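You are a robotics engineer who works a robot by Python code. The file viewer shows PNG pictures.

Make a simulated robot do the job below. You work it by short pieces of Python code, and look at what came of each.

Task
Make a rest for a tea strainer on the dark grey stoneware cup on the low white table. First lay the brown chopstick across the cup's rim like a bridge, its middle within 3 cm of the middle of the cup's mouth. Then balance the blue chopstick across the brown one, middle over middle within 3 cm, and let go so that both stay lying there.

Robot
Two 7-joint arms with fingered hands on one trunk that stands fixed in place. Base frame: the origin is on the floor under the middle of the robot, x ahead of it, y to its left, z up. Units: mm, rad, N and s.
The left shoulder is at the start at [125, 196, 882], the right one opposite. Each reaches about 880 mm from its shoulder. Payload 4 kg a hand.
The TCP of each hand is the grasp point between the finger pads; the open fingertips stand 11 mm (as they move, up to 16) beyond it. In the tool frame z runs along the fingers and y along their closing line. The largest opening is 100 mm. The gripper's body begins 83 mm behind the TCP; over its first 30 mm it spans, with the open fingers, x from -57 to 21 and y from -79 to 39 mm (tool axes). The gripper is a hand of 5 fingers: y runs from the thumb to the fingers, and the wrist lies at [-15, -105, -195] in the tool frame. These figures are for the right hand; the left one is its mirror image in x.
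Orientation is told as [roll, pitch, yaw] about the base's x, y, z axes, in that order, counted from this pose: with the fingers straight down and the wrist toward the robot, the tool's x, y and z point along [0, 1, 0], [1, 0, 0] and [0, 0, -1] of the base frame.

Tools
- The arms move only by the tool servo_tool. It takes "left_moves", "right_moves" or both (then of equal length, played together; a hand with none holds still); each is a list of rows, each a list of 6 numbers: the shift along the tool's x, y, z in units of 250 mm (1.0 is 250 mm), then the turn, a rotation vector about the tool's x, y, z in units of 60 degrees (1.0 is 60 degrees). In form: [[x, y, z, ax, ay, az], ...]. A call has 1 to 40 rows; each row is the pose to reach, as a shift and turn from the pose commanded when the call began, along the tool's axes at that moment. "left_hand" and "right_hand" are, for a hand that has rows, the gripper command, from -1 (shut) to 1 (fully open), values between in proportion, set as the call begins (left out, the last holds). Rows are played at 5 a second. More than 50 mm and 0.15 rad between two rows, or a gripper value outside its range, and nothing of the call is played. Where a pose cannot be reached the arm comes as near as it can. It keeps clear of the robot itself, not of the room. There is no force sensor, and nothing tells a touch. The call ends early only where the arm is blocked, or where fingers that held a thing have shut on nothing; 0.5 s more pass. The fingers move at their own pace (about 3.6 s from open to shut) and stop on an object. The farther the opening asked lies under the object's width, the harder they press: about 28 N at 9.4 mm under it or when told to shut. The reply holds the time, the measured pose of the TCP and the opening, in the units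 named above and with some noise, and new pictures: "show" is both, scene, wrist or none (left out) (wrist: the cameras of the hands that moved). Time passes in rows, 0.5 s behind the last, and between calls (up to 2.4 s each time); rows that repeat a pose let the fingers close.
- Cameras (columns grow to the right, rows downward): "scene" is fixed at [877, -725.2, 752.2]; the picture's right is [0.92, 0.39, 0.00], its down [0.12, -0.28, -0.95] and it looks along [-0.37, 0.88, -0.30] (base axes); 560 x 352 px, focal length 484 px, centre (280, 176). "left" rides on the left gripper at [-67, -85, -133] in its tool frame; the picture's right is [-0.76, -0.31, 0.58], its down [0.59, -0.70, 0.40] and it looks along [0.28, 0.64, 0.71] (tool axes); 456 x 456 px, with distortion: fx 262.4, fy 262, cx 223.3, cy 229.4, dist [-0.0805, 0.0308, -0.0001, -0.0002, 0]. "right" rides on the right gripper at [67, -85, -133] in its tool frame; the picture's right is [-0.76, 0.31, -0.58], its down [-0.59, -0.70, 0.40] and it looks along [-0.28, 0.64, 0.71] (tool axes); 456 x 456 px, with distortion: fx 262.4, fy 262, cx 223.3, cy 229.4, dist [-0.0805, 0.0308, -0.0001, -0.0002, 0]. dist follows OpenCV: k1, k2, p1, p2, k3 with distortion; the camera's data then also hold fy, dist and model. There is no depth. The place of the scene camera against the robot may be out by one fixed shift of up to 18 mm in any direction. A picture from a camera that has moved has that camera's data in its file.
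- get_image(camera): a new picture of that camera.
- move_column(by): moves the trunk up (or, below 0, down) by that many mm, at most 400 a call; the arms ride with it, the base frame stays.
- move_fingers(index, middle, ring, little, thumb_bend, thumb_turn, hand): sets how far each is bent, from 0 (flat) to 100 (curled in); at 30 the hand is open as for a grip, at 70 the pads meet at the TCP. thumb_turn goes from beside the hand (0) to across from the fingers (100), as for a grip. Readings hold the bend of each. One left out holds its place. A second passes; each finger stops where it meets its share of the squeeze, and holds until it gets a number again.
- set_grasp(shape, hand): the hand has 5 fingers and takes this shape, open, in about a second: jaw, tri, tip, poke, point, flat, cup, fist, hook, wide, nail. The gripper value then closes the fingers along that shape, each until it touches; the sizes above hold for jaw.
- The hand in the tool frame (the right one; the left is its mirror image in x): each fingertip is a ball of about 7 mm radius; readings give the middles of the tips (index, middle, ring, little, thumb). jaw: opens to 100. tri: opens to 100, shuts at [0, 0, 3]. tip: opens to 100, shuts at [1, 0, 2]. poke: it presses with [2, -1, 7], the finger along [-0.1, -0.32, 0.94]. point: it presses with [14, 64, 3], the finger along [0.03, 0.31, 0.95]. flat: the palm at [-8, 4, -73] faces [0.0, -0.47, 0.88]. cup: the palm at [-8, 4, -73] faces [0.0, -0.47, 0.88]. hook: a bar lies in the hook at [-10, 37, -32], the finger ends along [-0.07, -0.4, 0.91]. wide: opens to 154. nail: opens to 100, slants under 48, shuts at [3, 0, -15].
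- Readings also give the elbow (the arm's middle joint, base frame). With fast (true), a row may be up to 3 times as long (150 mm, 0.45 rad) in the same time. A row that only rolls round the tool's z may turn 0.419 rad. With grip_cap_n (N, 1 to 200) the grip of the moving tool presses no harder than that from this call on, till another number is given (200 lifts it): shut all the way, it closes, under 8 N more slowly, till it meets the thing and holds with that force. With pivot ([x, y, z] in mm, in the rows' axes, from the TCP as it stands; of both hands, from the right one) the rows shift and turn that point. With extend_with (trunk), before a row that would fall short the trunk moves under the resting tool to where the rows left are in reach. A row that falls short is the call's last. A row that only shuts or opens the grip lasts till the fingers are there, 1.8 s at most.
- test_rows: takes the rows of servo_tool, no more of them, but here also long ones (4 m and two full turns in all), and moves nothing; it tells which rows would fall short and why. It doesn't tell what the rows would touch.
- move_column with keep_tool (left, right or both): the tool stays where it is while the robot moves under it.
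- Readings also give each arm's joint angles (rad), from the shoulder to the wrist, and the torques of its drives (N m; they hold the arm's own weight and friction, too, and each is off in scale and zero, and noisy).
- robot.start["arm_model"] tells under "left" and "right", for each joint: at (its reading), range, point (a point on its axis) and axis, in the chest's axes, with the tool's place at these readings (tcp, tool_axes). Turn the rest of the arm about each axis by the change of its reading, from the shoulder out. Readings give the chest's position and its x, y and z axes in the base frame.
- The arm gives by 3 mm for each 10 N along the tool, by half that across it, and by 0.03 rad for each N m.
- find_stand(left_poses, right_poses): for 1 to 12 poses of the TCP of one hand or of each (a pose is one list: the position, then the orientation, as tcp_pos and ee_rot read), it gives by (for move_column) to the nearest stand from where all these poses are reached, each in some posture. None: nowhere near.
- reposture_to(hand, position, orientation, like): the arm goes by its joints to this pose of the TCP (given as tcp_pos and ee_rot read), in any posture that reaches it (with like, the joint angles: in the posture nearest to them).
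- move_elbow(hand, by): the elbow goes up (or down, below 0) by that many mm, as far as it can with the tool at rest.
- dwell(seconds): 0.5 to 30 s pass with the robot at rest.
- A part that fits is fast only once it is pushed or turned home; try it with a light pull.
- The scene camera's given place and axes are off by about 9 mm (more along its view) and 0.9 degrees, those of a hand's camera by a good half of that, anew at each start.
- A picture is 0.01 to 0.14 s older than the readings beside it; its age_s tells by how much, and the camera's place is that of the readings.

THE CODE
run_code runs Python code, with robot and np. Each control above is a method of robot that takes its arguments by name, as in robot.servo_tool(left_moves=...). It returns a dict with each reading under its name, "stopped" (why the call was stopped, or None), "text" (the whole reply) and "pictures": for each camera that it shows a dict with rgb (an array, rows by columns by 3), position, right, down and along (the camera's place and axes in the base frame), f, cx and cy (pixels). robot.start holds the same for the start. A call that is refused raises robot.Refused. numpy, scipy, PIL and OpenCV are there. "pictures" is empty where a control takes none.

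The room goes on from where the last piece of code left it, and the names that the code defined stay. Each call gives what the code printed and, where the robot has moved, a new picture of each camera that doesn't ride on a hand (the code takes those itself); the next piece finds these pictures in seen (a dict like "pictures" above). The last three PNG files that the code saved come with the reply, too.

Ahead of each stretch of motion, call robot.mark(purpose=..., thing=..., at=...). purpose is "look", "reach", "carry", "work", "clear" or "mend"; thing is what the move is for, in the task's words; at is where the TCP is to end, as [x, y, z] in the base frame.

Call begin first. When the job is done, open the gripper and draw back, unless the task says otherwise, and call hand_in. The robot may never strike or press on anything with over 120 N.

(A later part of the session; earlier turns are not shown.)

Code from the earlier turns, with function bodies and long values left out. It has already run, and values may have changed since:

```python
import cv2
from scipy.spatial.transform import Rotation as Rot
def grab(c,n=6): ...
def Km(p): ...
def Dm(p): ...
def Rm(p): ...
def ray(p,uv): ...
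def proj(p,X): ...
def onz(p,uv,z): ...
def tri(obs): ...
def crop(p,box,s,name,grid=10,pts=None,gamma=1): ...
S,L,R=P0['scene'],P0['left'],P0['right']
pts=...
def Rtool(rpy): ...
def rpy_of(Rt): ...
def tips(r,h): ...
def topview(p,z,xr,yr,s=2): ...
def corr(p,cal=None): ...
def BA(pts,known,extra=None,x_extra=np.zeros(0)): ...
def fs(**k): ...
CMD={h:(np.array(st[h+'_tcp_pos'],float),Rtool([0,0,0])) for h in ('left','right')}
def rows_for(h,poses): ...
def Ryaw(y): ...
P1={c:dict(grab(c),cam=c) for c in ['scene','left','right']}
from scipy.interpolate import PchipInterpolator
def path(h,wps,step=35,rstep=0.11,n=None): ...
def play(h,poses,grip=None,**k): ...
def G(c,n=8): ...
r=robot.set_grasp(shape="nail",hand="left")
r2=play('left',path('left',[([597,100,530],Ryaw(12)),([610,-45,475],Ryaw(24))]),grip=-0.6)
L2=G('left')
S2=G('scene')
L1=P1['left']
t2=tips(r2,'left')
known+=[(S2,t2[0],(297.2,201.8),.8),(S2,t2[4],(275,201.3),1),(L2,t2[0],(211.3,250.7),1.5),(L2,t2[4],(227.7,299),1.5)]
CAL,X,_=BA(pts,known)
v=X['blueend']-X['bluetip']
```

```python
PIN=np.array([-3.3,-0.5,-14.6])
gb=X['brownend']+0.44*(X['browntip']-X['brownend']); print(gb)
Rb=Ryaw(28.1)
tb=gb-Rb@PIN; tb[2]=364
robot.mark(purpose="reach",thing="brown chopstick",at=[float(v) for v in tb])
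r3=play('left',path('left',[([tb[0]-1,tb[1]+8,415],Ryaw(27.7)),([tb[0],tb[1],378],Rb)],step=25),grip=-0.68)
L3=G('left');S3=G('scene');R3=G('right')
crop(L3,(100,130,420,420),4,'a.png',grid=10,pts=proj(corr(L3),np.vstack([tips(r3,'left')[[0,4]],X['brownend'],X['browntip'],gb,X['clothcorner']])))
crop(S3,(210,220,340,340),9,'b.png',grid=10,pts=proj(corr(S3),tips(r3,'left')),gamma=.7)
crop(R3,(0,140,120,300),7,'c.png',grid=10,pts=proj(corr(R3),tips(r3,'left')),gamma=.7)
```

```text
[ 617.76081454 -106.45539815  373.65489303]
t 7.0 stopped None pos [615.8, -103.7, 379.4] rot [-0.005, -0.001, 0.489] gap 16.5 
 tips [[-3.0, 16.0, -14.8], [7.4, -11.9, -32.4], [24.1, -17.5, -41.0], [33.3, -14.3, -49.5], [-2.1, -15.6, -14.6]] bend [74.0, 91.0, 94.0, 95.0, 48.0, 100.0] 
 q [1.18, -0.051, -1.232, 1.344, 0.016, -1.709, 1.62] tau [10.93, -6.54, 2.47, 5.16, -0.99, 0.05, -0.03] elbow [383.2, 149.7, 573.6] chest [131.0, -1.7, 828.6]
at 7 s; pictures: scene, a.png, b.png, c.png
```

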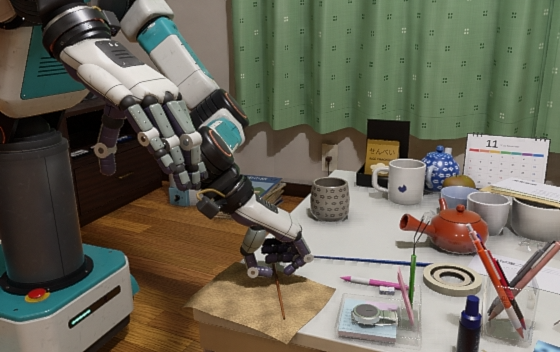

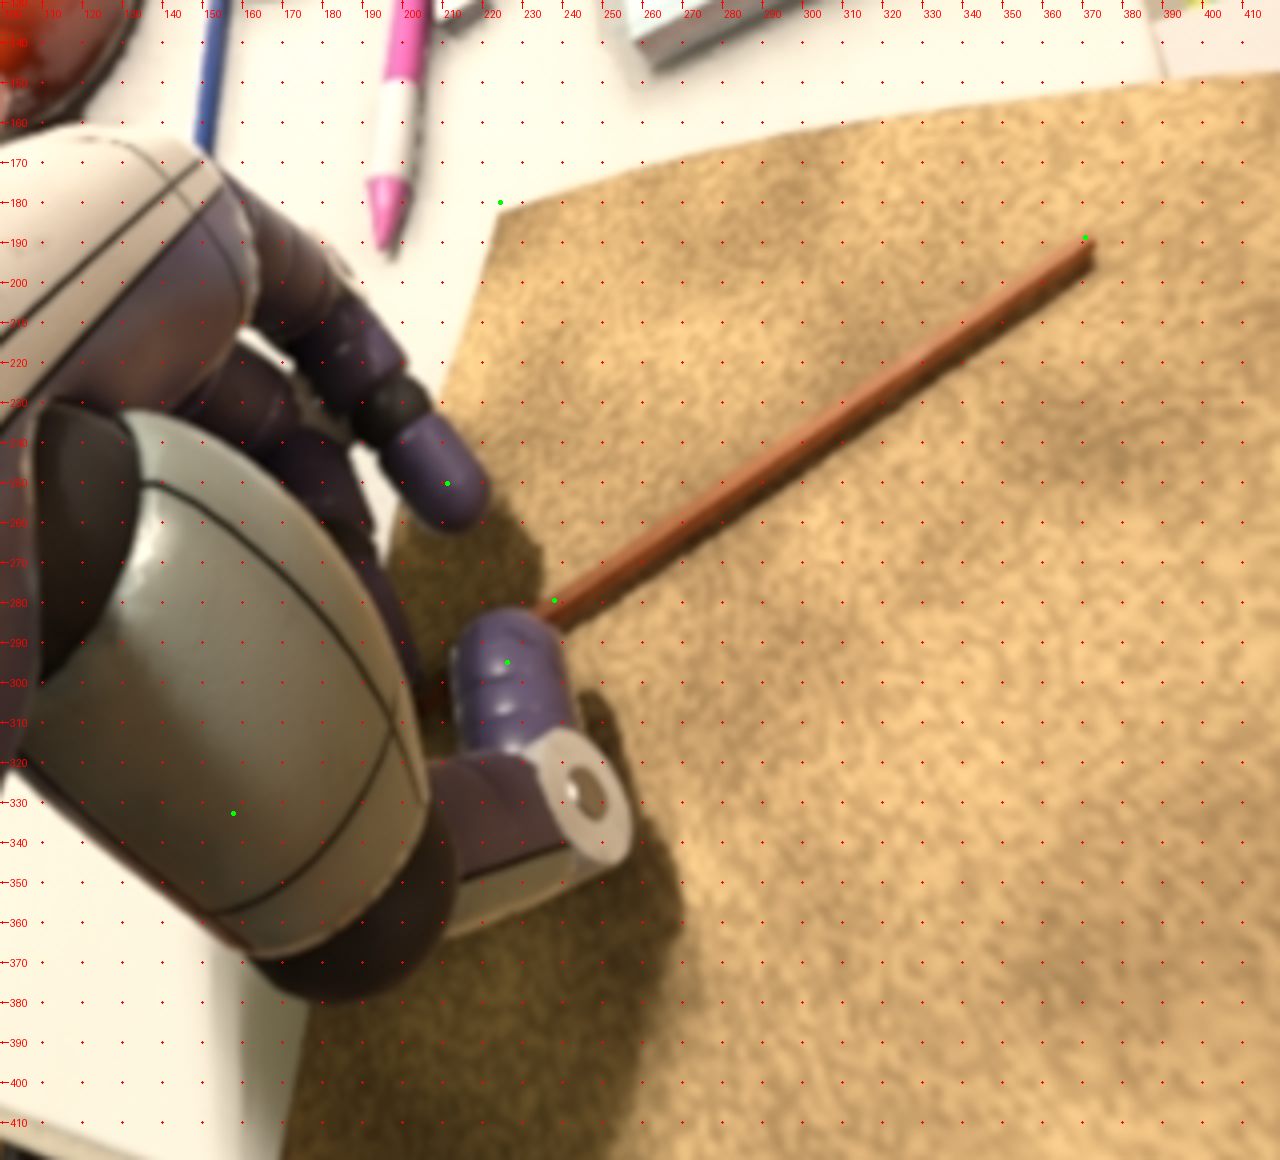

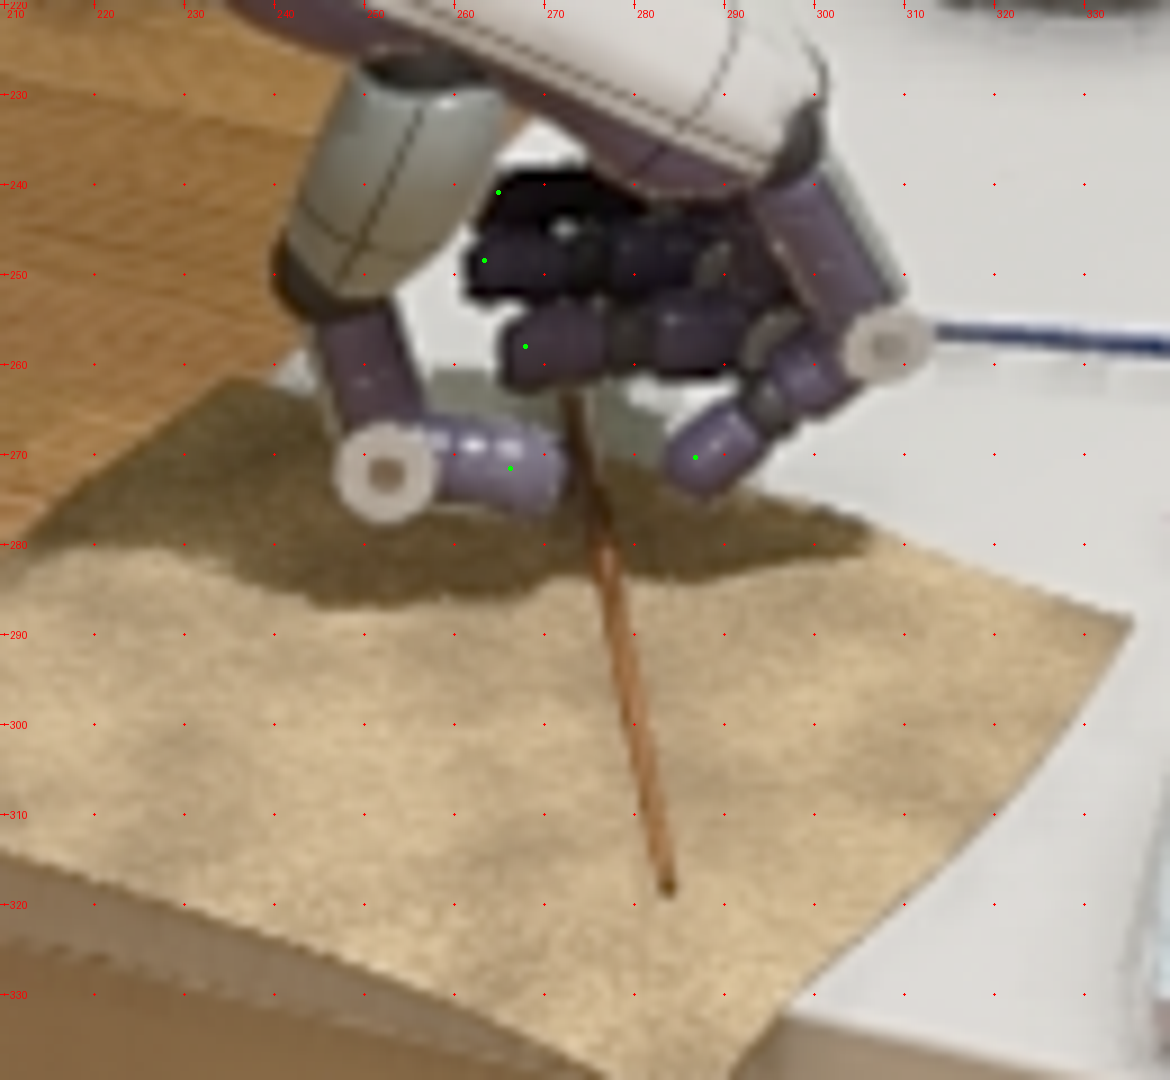

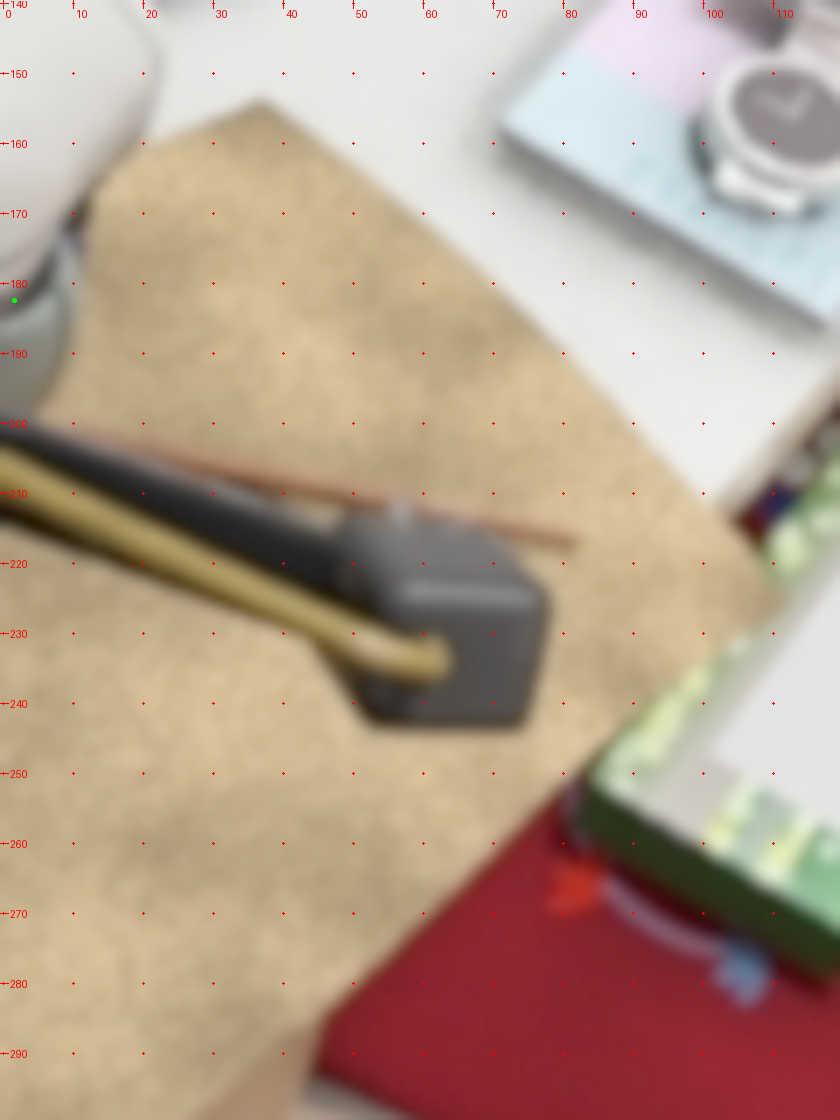

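```python
def patch(p,cx,cy,z,half=14,s=2):
    g=np.arange(-half,half+.01,1/s); Xg,Yg=np.meshgrid(cx+g,cy+g,indexing='ij')
    uv=proj(p,np.stack([Xg,Yg,np.full_like(Xg,z)],-1).reshape(-1,3)).reshape(*Xg.shape,2).astype(np.float32)
    a=cv2.remap(p['rgb'].astype(np.float32).mean(2),uv[...,0],uv[...,1],cv2.INTER_CUBIC)
    return cv2.GaussianBlur(a,(0,0),1)-cv2.GaussianBlur(a,(0,0),6)
A,B=corr(L2),corr(L3)
for i,(cx,cy) in enumerate([(665,-105),(680,-130),(665,-150),(610,-140),(590,-135),(570,-125),(625,-165),(600,-160),(550,-130),(648,-122)]):
    a=patch(A,cx,cy,371,9); b=patch(B,cx,cy,371,15)
    m=cv2.matchTemplate(b,a,cv2.TM_CCOEFF_NORMED); j,k=np.unravel_index(m.argmax(),m.shape)
    if not(0<j<m.shape[0]-1 and 0<k<m.shape[1]-1): continue
    dj=.5*(m[j-1,k]-m[j+1,k])/(m[j-1,k]-2*m[j,k]+m[j+1,k]); dk=.5*(m[j,k-1]-m[j,k+1])/(m[j,k-1]-2*m[j,k]+m[j,k+1])
    sh=(np.array([j+dj,k+dk])-12)/2; print(cx,cy,m.max().round(2),sh.round(2))
    if m.max()>.6: pts[f'tex{i}']=[(L2,tuple(proj(A,[cx,cy,371])[0])),(L3,tuple(proj(B,[cx+sh[0],cy+sh[1],371])[0]))]
pts['clothcorner'].append((L3,(223.8,182.5)))
pts['browntip'].append((L3,(371.8,190)))
t3=tips(r3,'left')
known+=[(S3,t3[0],(287.3,270.7),.8),(S3,t3[4],(267.5,271.8),1),(L3,t3[0],(211.3,252),1.5),(L3,t3[4],(226,295),1.5)]
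CAL,X,_=BA(pts,known)
Rn=Rtool(r3['left_ee_rot'])
for k in ('brownend','browntip'): print(k,(Rn.T@(X[k]-r3['left_tcp_pos'])).round(1))
```

```text
665 -105 0.94 [-2.83 -0.03]
680 -130 0.92 [-2.96  0.3 ]
665 -150 0.93 [-2.91  0.25]
610 -140 0.96 [-2.49  0.04]
590 -135 0.69 [-2.27 -0.04]
570 -125 0.34 [-2.19 -0.09]
625 -165 0.16 [ 0.68 -3.89]
550 -130 0.77 [-2.11  0.23]
648 -122 0.95 [-2.84 -0.01]
scene [ 4.1 -5.5  5.8] [-0.0005  0.0049  0.0232]
left [-2.9  0.7  3.7] [-0.0026  0.0039  0.0006]
right [0.7 1.1 1.5] [ 0.0039  0.0011 -0.0051]
cup [608.9 196.4 442.9] [0.9 0.9 1.6] [[-0.7, 0.3], [0.2, -0.9], [-0.5, 0.5]]
browntip [ 660.5 -190.   373.4] [0.7 0.8 1.2] [[-0.0, -0.1], [0.4, -0.1], [-0.0, 0.1]]
pentip [701.7 -55.2 373. ] [0.8 1.1 1.4] [[0.0, 0.0], [-0.1, 0.3], [-0.1, -0.2]]
clothcorner [703.8 -84.4 370.2] [0.8 1.  1.2] [[0.2, -0.5], [-0.1, -0.0], [-0.2, 0.6], [0.5, -0.4]]
eraser [777.7 -66.  374.1] [0.9 1.3 1.4] [[0.1, 0.6], [0.1, -1.6], [0.2, -0.2], [-0.6, 1.1]]
penend [819.2 -49.3 370.7] [1.5 1.4 1.9] [[-0.5, -1.1], [-0.0, 0.0], [0.2, 0.8]]
blueend [837.2  41.8 370.7] [1.4 1.5 1.7] [[-0.2, -0.5], [-0.2, -0.2], [0.4, 0.3]]
tape [863.6  -0.2 379.2] [1.1 1.5 1.5] [[-0.1, 0.3], [-0.2, -1.5], [0.3, -0.4], [-0.2, 1.5]]
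watch [ 767.9 -162.9  394.2] [0.9 1.  1.2] [[-0.1, -0.1], [0.6, 0.3], [-0.2, 0.1]]
knob [865.3 143.3 437.7] [1.3 2.1 1.5] [[-0.4, 0.3], [-1.3, -2.2], [0.4, 1.0]]
handle [776.8  96.5 419.6] [1.1 1.5 1.4] [[0.5, -0.3], [0.4, 0.3]]
papercorner [887.8  50.8 363.4] [2.2 1.8 2.4] [[-0.6, -0.7], [-0.5, 0.8]]
bluetip [630.1  -0.4 372.7] [0.8 1.5 1.7] [[0.3, -0.2], [0.2, 0.2]]
brownend [581.6 -41.1 374. ] [0.7 1.2 1.7] [[0.2, -0.1], [0.1, 0.1]]
cloth2 [519.4 -59.3 371.2] [0.8 1.2 1.8] [[-0.2, 0.0], [-0.0, -0.0]]
note1 [ 738.6 -196.7  379.7] [0.9 0.9 1.3] [[-0.1, 0.2], [0.2, 0.0], [-0.3, -0.6]]
tex0 [ 663.  -104.9  370.3] [1.  1.1 1.7] [[-0.1, 0.8], [0.1, -0.6]]
tex1 [ 677.9 -129.9  370.2] [1.1 1.  1.8] [[-0.1, 0.9], [0.1, -0.6]]
tex2 [ 663.  -150.   369.9] [1.  0.9 1.9] [[-0.1, 0.9], [0.1, -0.6]]
tex3 [ 607.8 -140.   370.7] [0.6 0.9 1.8] [[0.0, 1.0], [0.0, -0.7]]
tex4 [ 587.8 -135.1  371.1] [0.6 0.9 1.7] [[0.1, 1.0], [-0.0, -0.7]]
tex8 [ 547.7 -130.1  372.5] [0.6 1.  1.6] [[0.2, 1.1], [-0.1, -0.8]]
tex9 [ 645.9 -121.9  370.3] [0.9 1.  1.7] [[-0.1, 0.9], [0.1, -0.7]]
known [[0.5, 0.3], [0.2, 0.1], [-0.3, -0.6], [-0.9, 0.1], [0.0, -0.5], [-0.2, -0.1], [-0.6, 0.3], [0.4, 0.6], [0.2, -0.2], [-0.0, 0.4], [0.2, -0.4], [0.4, 0.7], [0.3, -0.3], [-0.4, -0.2], [0.1, -1.2], [0.5, 0.4]]
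brownend [71.3 -0.8  5.1]
browntip [-97.1  -1.1   6.5]
at 7 s; pictures: none, as the robot has not moved
```

```python
p=CMD['left'][0]+Rb@np.array([0,-0.8,0])
r4=play('left',[(p-[0,0,dz],Rb) for dz in (7,12.5,15.5)])
L4=G('left');S4=G('scene')
crop(L4,(160,200,320,370),7,'a.png',grid=10,pts=proj(corr(L4),np.vstack([tips(r4,'left')[[0,4]],X['brownend'],X['browntip']])),gamma=.7)
crop(S4,(230,250,330,330),12,'b.png',grid=10,pts=proj(corr(S4),tips(r4,'left')),gamma=.7)
```

```text
t 7.9 stopped None pos [615.6, -104.7, 364.3] rot [-0.005, -0.001, 0.489] gap 16.5 
 tips [[-3.0, 16.0, -14.8], [7.4, -11.9, -32.4], [24.1, -17.5, -41.0], [33.3, -14.3, -49.5], [-2.1, -15.6, -14.6]] bend [74.0, 91.0, 94.0, 95.0, 48.0, 100.0] 
 q [1.225, -0.04, -1.323, 1.311, 0.091, -1.674, 1.698] tau [11.11, -5.88, 2.58, 4.57, -0.79, -0.03, -0.01] elbow [392.4, 154.5, 577.6] chest [131.8, -0.9, 827.7]
at 8 s; pictures: scene, a.png, b.png
```

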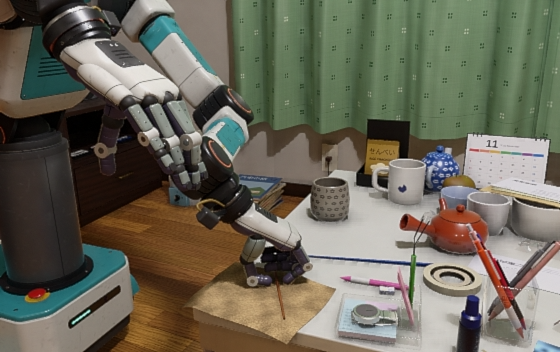

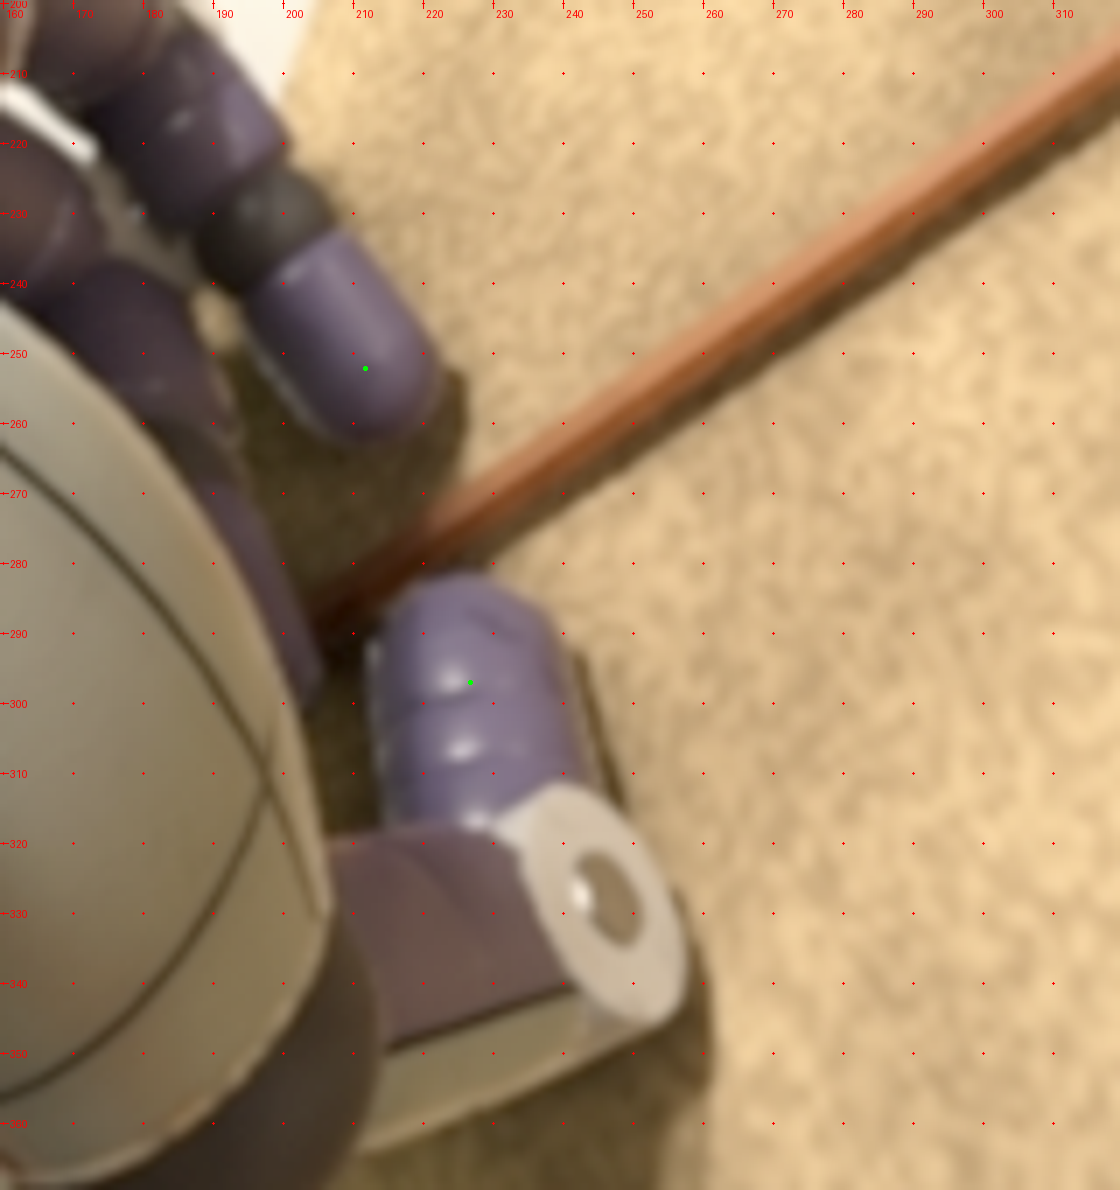

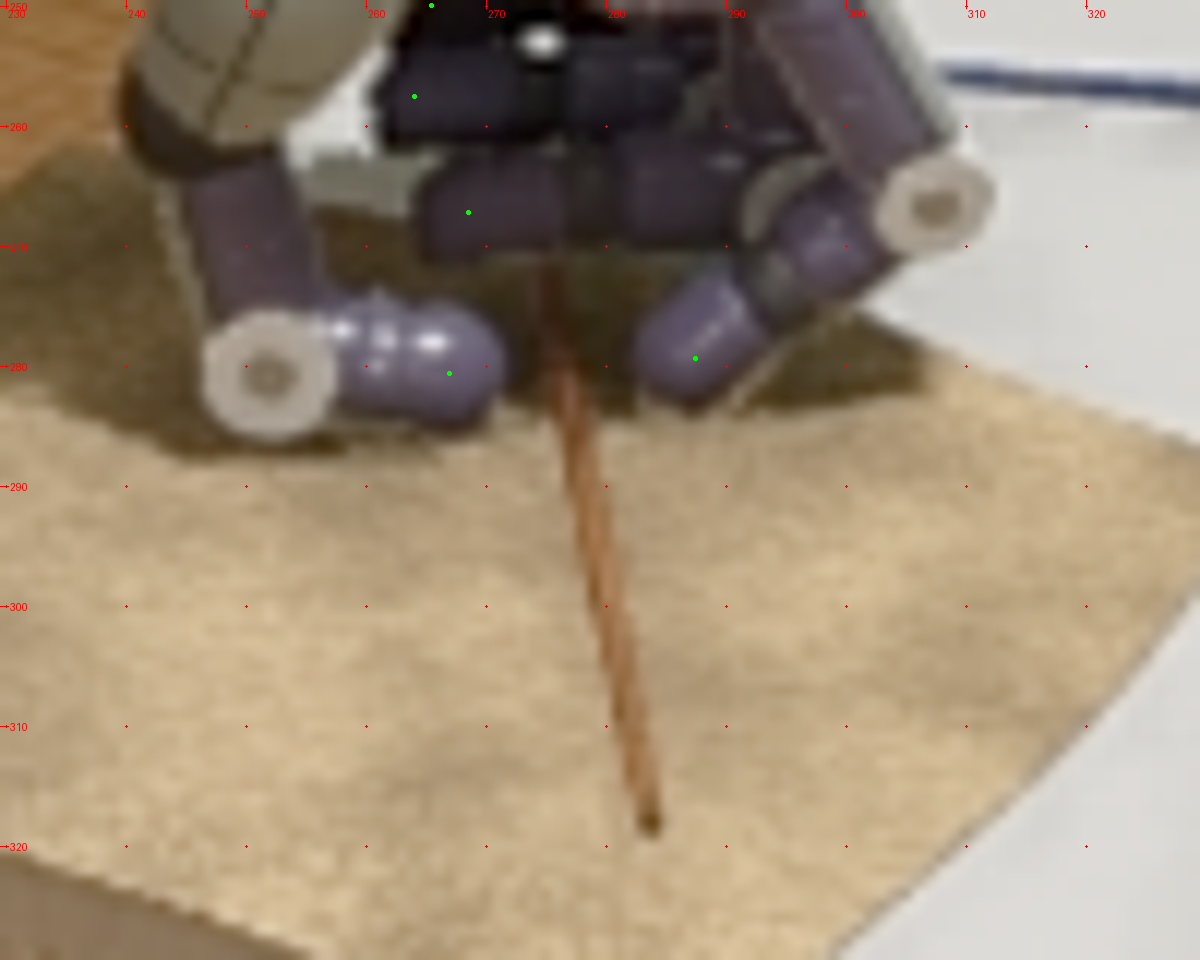

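```python
p=CMD['left'][0]-[0,0,1.0]
r5=play('left',[(p,Rb),(p,Rb)],grip=-1,grip_cap_n=5)
L5=G('left');S5=G('scene')
crop(L5,(160,200,320,370),7,'a.png',grid=10,pts=proj(corr(L5),np.vstack([tips(r5,'left')[[0,4]],X['brownend'],X['browntip']])),gamma=.7)
crop(S5,(230,250,330,330),12,'b.png',grid=10,pts=proj(corr(S5),tips(r5,'left')),gamma=.7)
print(r5['text'])
```

```text
t 9.6 stopped None pos [615.6, -104.6, 364.5] rot [-0.005, -0.001, 0.489] gap 0.0 
 tips [[-4.8, 3.7, -18.0], [8.4, -15.5, -39.0], [22.8, -18.7, -48.0], [32.1, -16.7, -55.7], [-3.0, -9.4, -15.6]] bend [80.0, 96.0, 97.0, 100.0, 48.0, 100.0] 
 q [1.241, -0.035, -1.347, 1.311, 0.117, -1.669, 1.717] tau [10.41, -5.68, 2.01, 4.16, -0.59, 0.01, 0.01] elbow [397.2, 153.2, 584.2] chest [131.4, -0.8, 828.2]
t: 9.6
left_tcp_pos: [615.6, -104.6, 364.5]
left_ee_rot: [-0.005, -0.001, 0.489]
left_finger_gap: 0.0
left_shape: nail
left_bend: [80.0, 96.0, 97.0, 100.0, 48.0, 100.0]
left_fingertips: [[-4.8, 3.7, -18.0], [8.4, -15.5, -39.0], [22.8, -18.7, -48.0], [32.1, -16.7, -55.7], [-3.0, -9.4, -15.6]]
left_joint angles: [1.241, -0.035, -1.347, 1.311, 0.117, -1.669, 1.717]
left_joint torques: [10.41, -5.68, 2.01, 4.16, -0.59, 0.01, 0.01]
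left_elbow: [397.2, 153.2, 584.2]
right_tcp_pos: [563.1, -314.8, 609.7]
right_ee_rot: [0.001, 0.002, 0.001]
right_finger_gap: 99.9
right_shape: jaw
right_bend: [30.0, 30.0, 30.0, 30.0, 30.0, 98.0]
right_fingertips: [[6.4, 54.9, 0.6], [-10.8, 57.0, 4.4], [-28.1, 57.2, -0.6], [-43.4, 52.5, -20.6], [0.9, -57.0, 3.4]]
right_joint angles: [0.942, 1.354, -0.445, 2.262, -2.142, 1.278, -2.33]
right_joint torques: [9.25, 10.18, 8.41, 1.18, -0.64, -0.47, -0.01]
right_elbow: [215.8, -527.6, 755.4]
left joints allow a turn about the tool's z of: [2.793, -0.873]
trunk travel left (down, up): [-26.0, 721.0]
chest position: [131.4, -0.8, 828.2]
chest axes: [[0.8996, 0.0001, -0.4367], [0.0, 1.0, 0.0001], [0.4367, -0.0001, 0.8996]]
at 10 s; pictures: scene, a.png, b.png
```

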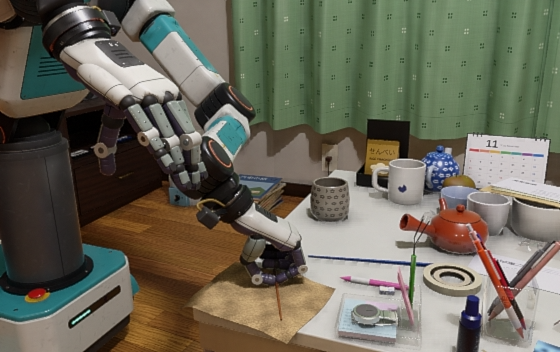

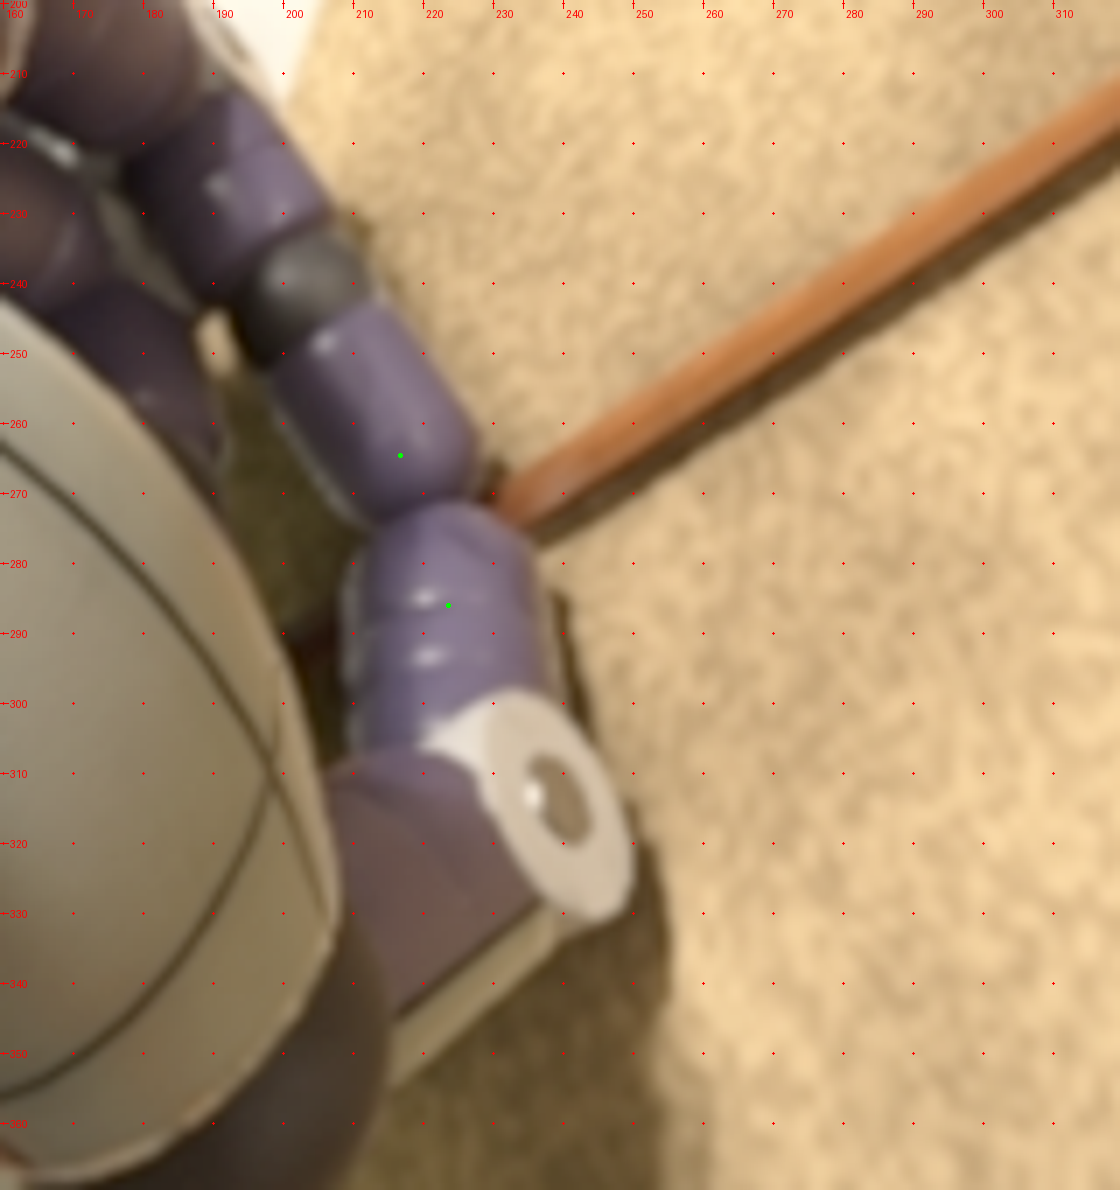

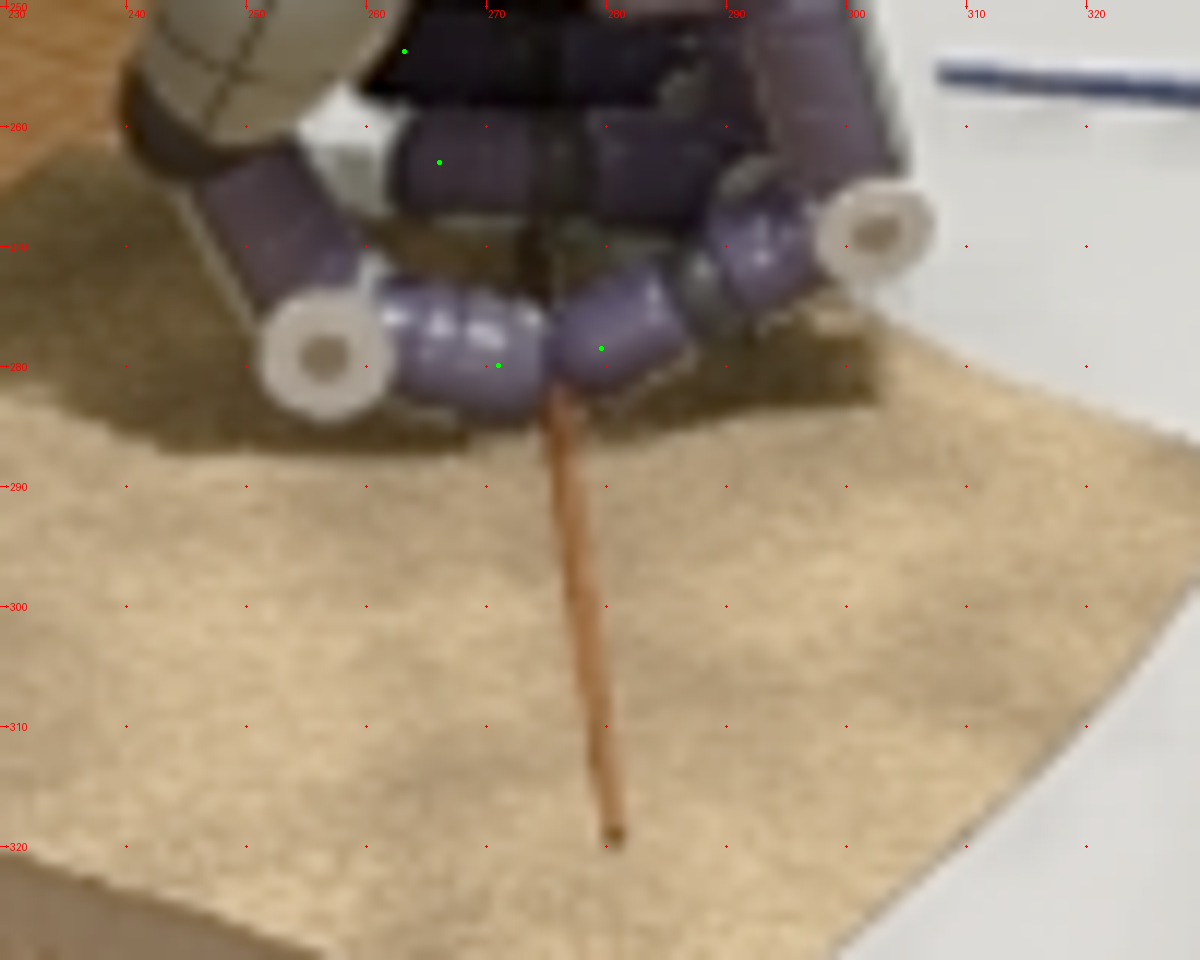

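```python
crop(L5,(290,130,400,240),10,'a.png',grid=10,pts=proj(corr(L5),np.vstack([X['browntip']])),gamma=.9)
crop(L4,(290,130,400,240),10,'b.png',grid=10,pts=proj(corr(L4),np.vstack([X['browntip']])),gamma=.9)
def texmatch(PA,PB,locs,z=370):
    A,B=corr(PA),corr(PB); out=[]
    for cx,cy in locs:
        a=patch(A,cx,cy,z,8); b=patch(B,cx,cy,z,14)
        m=cv2.matchTemplate(b,a,cv2.TM_CCOEFF_NORMED); j,k=np.unravel_index(m.argmax(),m.shape)
        if not(0<j<m.shape[0]-1 and 0<k<m.shape[1]-1): continue
        dj=.5*(m[j-1,k]-m[j+1,k])/(m[j-1,k]-2*m[j,k]+m[j+1,k]); dk=.5*(m[j,k-1]-m[j,k+1])/(m[j,k-1]-2*m[j,k]+m[j,k+1])
        sh=(np.array([j+dj,k+dk])-12)/2
        ua,ub=proj(A,[cx,cy,z])[0],proj(B,[cx+sh[0],cy+sh[1],z])[0]
        W,e=tri([(A,ua),(B,ub)]); print(cx,cy,m.max().round(2),sh.round(2),W.round(1),e)
locs=[(665,-105),(680,-130),(665,-150),(610,-140),(590,-145),(648,-122)]
texmatch(L3,L4,locs);print();texmatch(L2,L4,locs);print();texmatch(L4,L5,locs)
print(L3['position'],L4['position'],L5['position'])
```

```text
665 -105 0.92 [ 1.81 -0.35] [ 659.7 -111.4  379. ] [array([ 0.7, -0.8]), array([-0.8,  0.9])]
680 -130 0.93 [ 1.81 -0.34] [ 671.8 -135.9  381.4] [array([ 0.7, -0.7]), array([-0.8,  0.7])]
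665 -150 0.96 [ 1.77 -0.48] [ 656.5 -155.   383.7] [array([ 0.9, -0.7]), array([-1. ,  0.7])]
610 -140 0.92 [ 1.67 -0.56] [ 608.4 -144.   378.8] [array([ 0.9, -1.3]), array([-1. ,  1.4])]
590 -145 0.96 [ 1.64 -0.59] [ 590.3 -146.8  373.8] [array([ 0.7, -1.6]), array([-0.8,  1.7])]
648 -122 0.93 [ 1.71 -0.52] [ 643.7 -127.4  379.2] [array([ 0.8, -0.9]), array([-0.9,  1. ])]

665 -105 0.93 [0.56 0.03] [ 665.1 -105.1  370.3] [array([ 0. , -0.3]), array([-0.1,  0.3])]
680 -130 0.9 [0.65 0.07] [ 680.  -130.1  370.5] [array([ 0.1, -0.3]), array([-0.1,  0.3])]
665 -150 0.95 [ 0.55 -0.14] [ 665.2 -150.1  370.2] [array([ 0.1, -0.3]), array([-0.1,  0.4])]
610 -140 0.94 [ 0.56 -0.07] [ 610.3 -140.   370. ] [array([-0. , -0.4]), array([-0. ,  0.5])]
590 -145 0.97 [ 0.56 -0.05] [ 590.3 -145.   369.9] [array([-0.1, -0.4]), array([0. , 0.6])]
648 -122 0.93 [ 0.49 -0.19] [ 648.3 -122.1  369.9] [array([ 0. , -0.3]), array([-0.1,  0.4])]

665 -105 0.94 [-0.84 -0.45] [ 603.5 -167.7  455.9] [array([-0.4,  0.5]), array([ 0.4, -0.5])]
680 -130 0.94 [-0.51 -0.06] [ 627.8 -163.3  432.6] [array([-0.3,  0.3]), array([ 0.3, -0.3])]
665 -150 0.96 [-0.37 -0.1 ] [ 627.1 -169.9  422.8] [array([-0.1,  0.2]), array([ 0.1, -0.2])]
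610 -140 0.91 [-0.23 -0.13] [ 598.3 -158.7  411.1] [array([-0.1,  0.2]), array([ 0.1, -0.2])]
590 -145 0.97 [-0.1  -0.07] [ 587.5 -153.2  389.8] [array([-0. ,  0.1]), array([ 0. , -0.1])]
648 -122 0.93 [-0.54 -0.49] [ 603.8 -167.2  445.8] [array([-0.2,  0.3]), array([ 0.2, -0.3])]
[ 573.  -201.   513.2] [ 573.4 -202.4  498.4] [ 573.3 -202.1  498.7]
at 10 s; pictures: a.png, b.png
```

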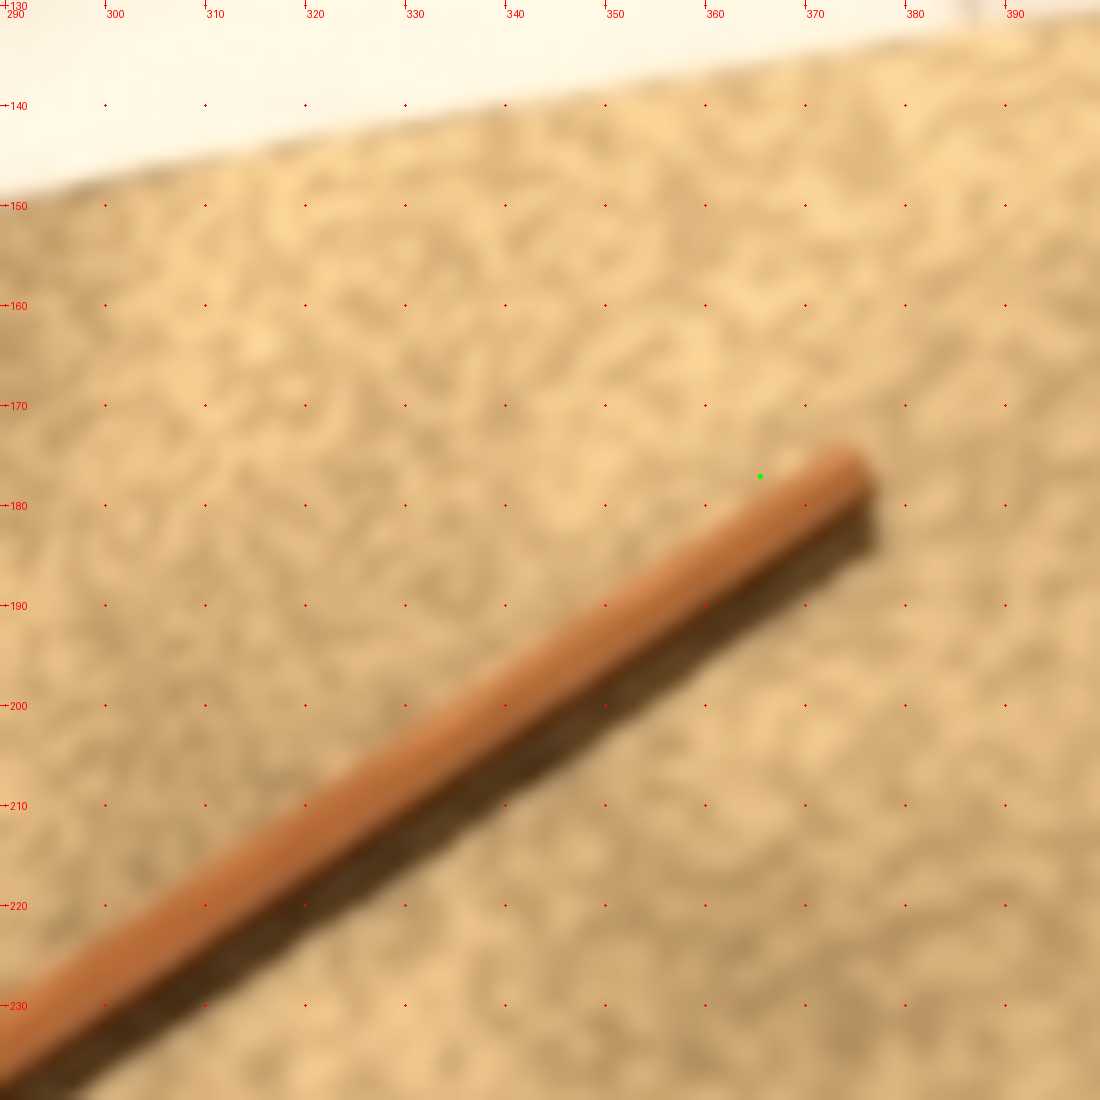

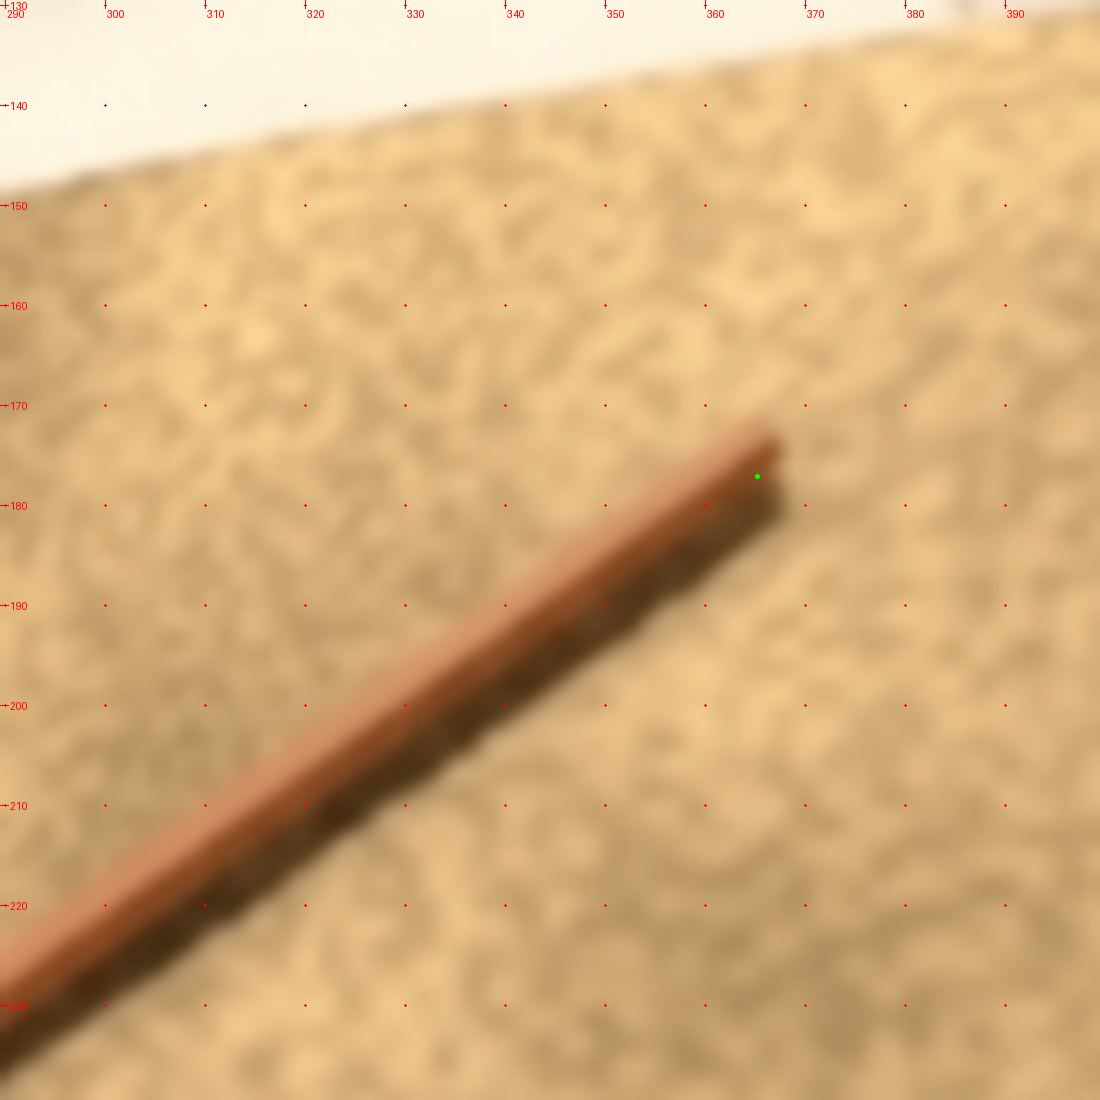

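```python
p=CMD['left'][0]+Rb@np.array([0,-0.8,0])
robot.mark(purpose="mend",thing="brown chopstick",at=[float(p[0]),float(p[1]),359.0])
r6=play('left',[(p,Rb)],grip=-0.70)
L6=G('left');S6=G('scene')
crop(L6,(160,160,400,370),5,'a.png',grid=10,pts=proj(corr(L6),np.vstack([tips(r6,'left')[[0,4]],X['brownend'],X['browntip']])),gamma=.7)
crop(S6,(230,250,330,330),12,'b.png',grid=10,pts=proj(corr(S6),tips(r6,'left')),gamma=.7)
texmatch(L4,L6,locs)
```

```text
t 11.5 stopped None pos [615.6, -104.1, 363.3] rot [-0.003, -0.001, 0.489] gap 11.5 
 tips [[-4.0, 10.5, -18.1], [8.8, -14.5, -37.2], [23.1, -18.3, -44.7], [31.4, -16.8, -53.4], [-2.9, -14.7, -17.6]] bend [77.0, 94.0, 96.0, 99.0, 48.0, 100.0] 
 q [1.255, -0.033, -1.37, 1.306, 0.138, -1.665, 1.737] tau [11.2, -6.28, 2.85, 3.93, -0.99, 0.04, 0.04] elbow [398.4, 155.7, 586.5] chest [131.6, -0.8, 828.2]
665 -105 0.94 [-4.63  0.11] [ 513.7 -259.8  580.4] [array([-1.7, -1.2]), array([1.7, 1.1])]
680 -130 0.94 [-4.67  0.62] [ 484.8 -255.3  603. ] [array([-1.4, -1. ]), array([1.3, 1. ])]
665 -150 0.93 [-4.42  0.73] [ 473.4 -251.3  637.1] [array([-1. , -0.5]), array([1. , 0.5])]
610 -140 0.9 [-3.77  0.15] [ 549.1 -238.4  585.1] [array([-1.1, -0.3]), array([1. , 0.3])]
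590 -145 0.95 [-3.38 -0.04] [ 564.8 -228.9  571. ] [array([-0.8, -0.2]), array([0.8, 0.2])]
648 -122 0.92 [-4.31  0.22] [ 517.5 -256.3  593.5] [array([-1.4, -0.8]), array([1.4, 0.8])]
at 12 s; pictures: scene, a.png, b.png
```

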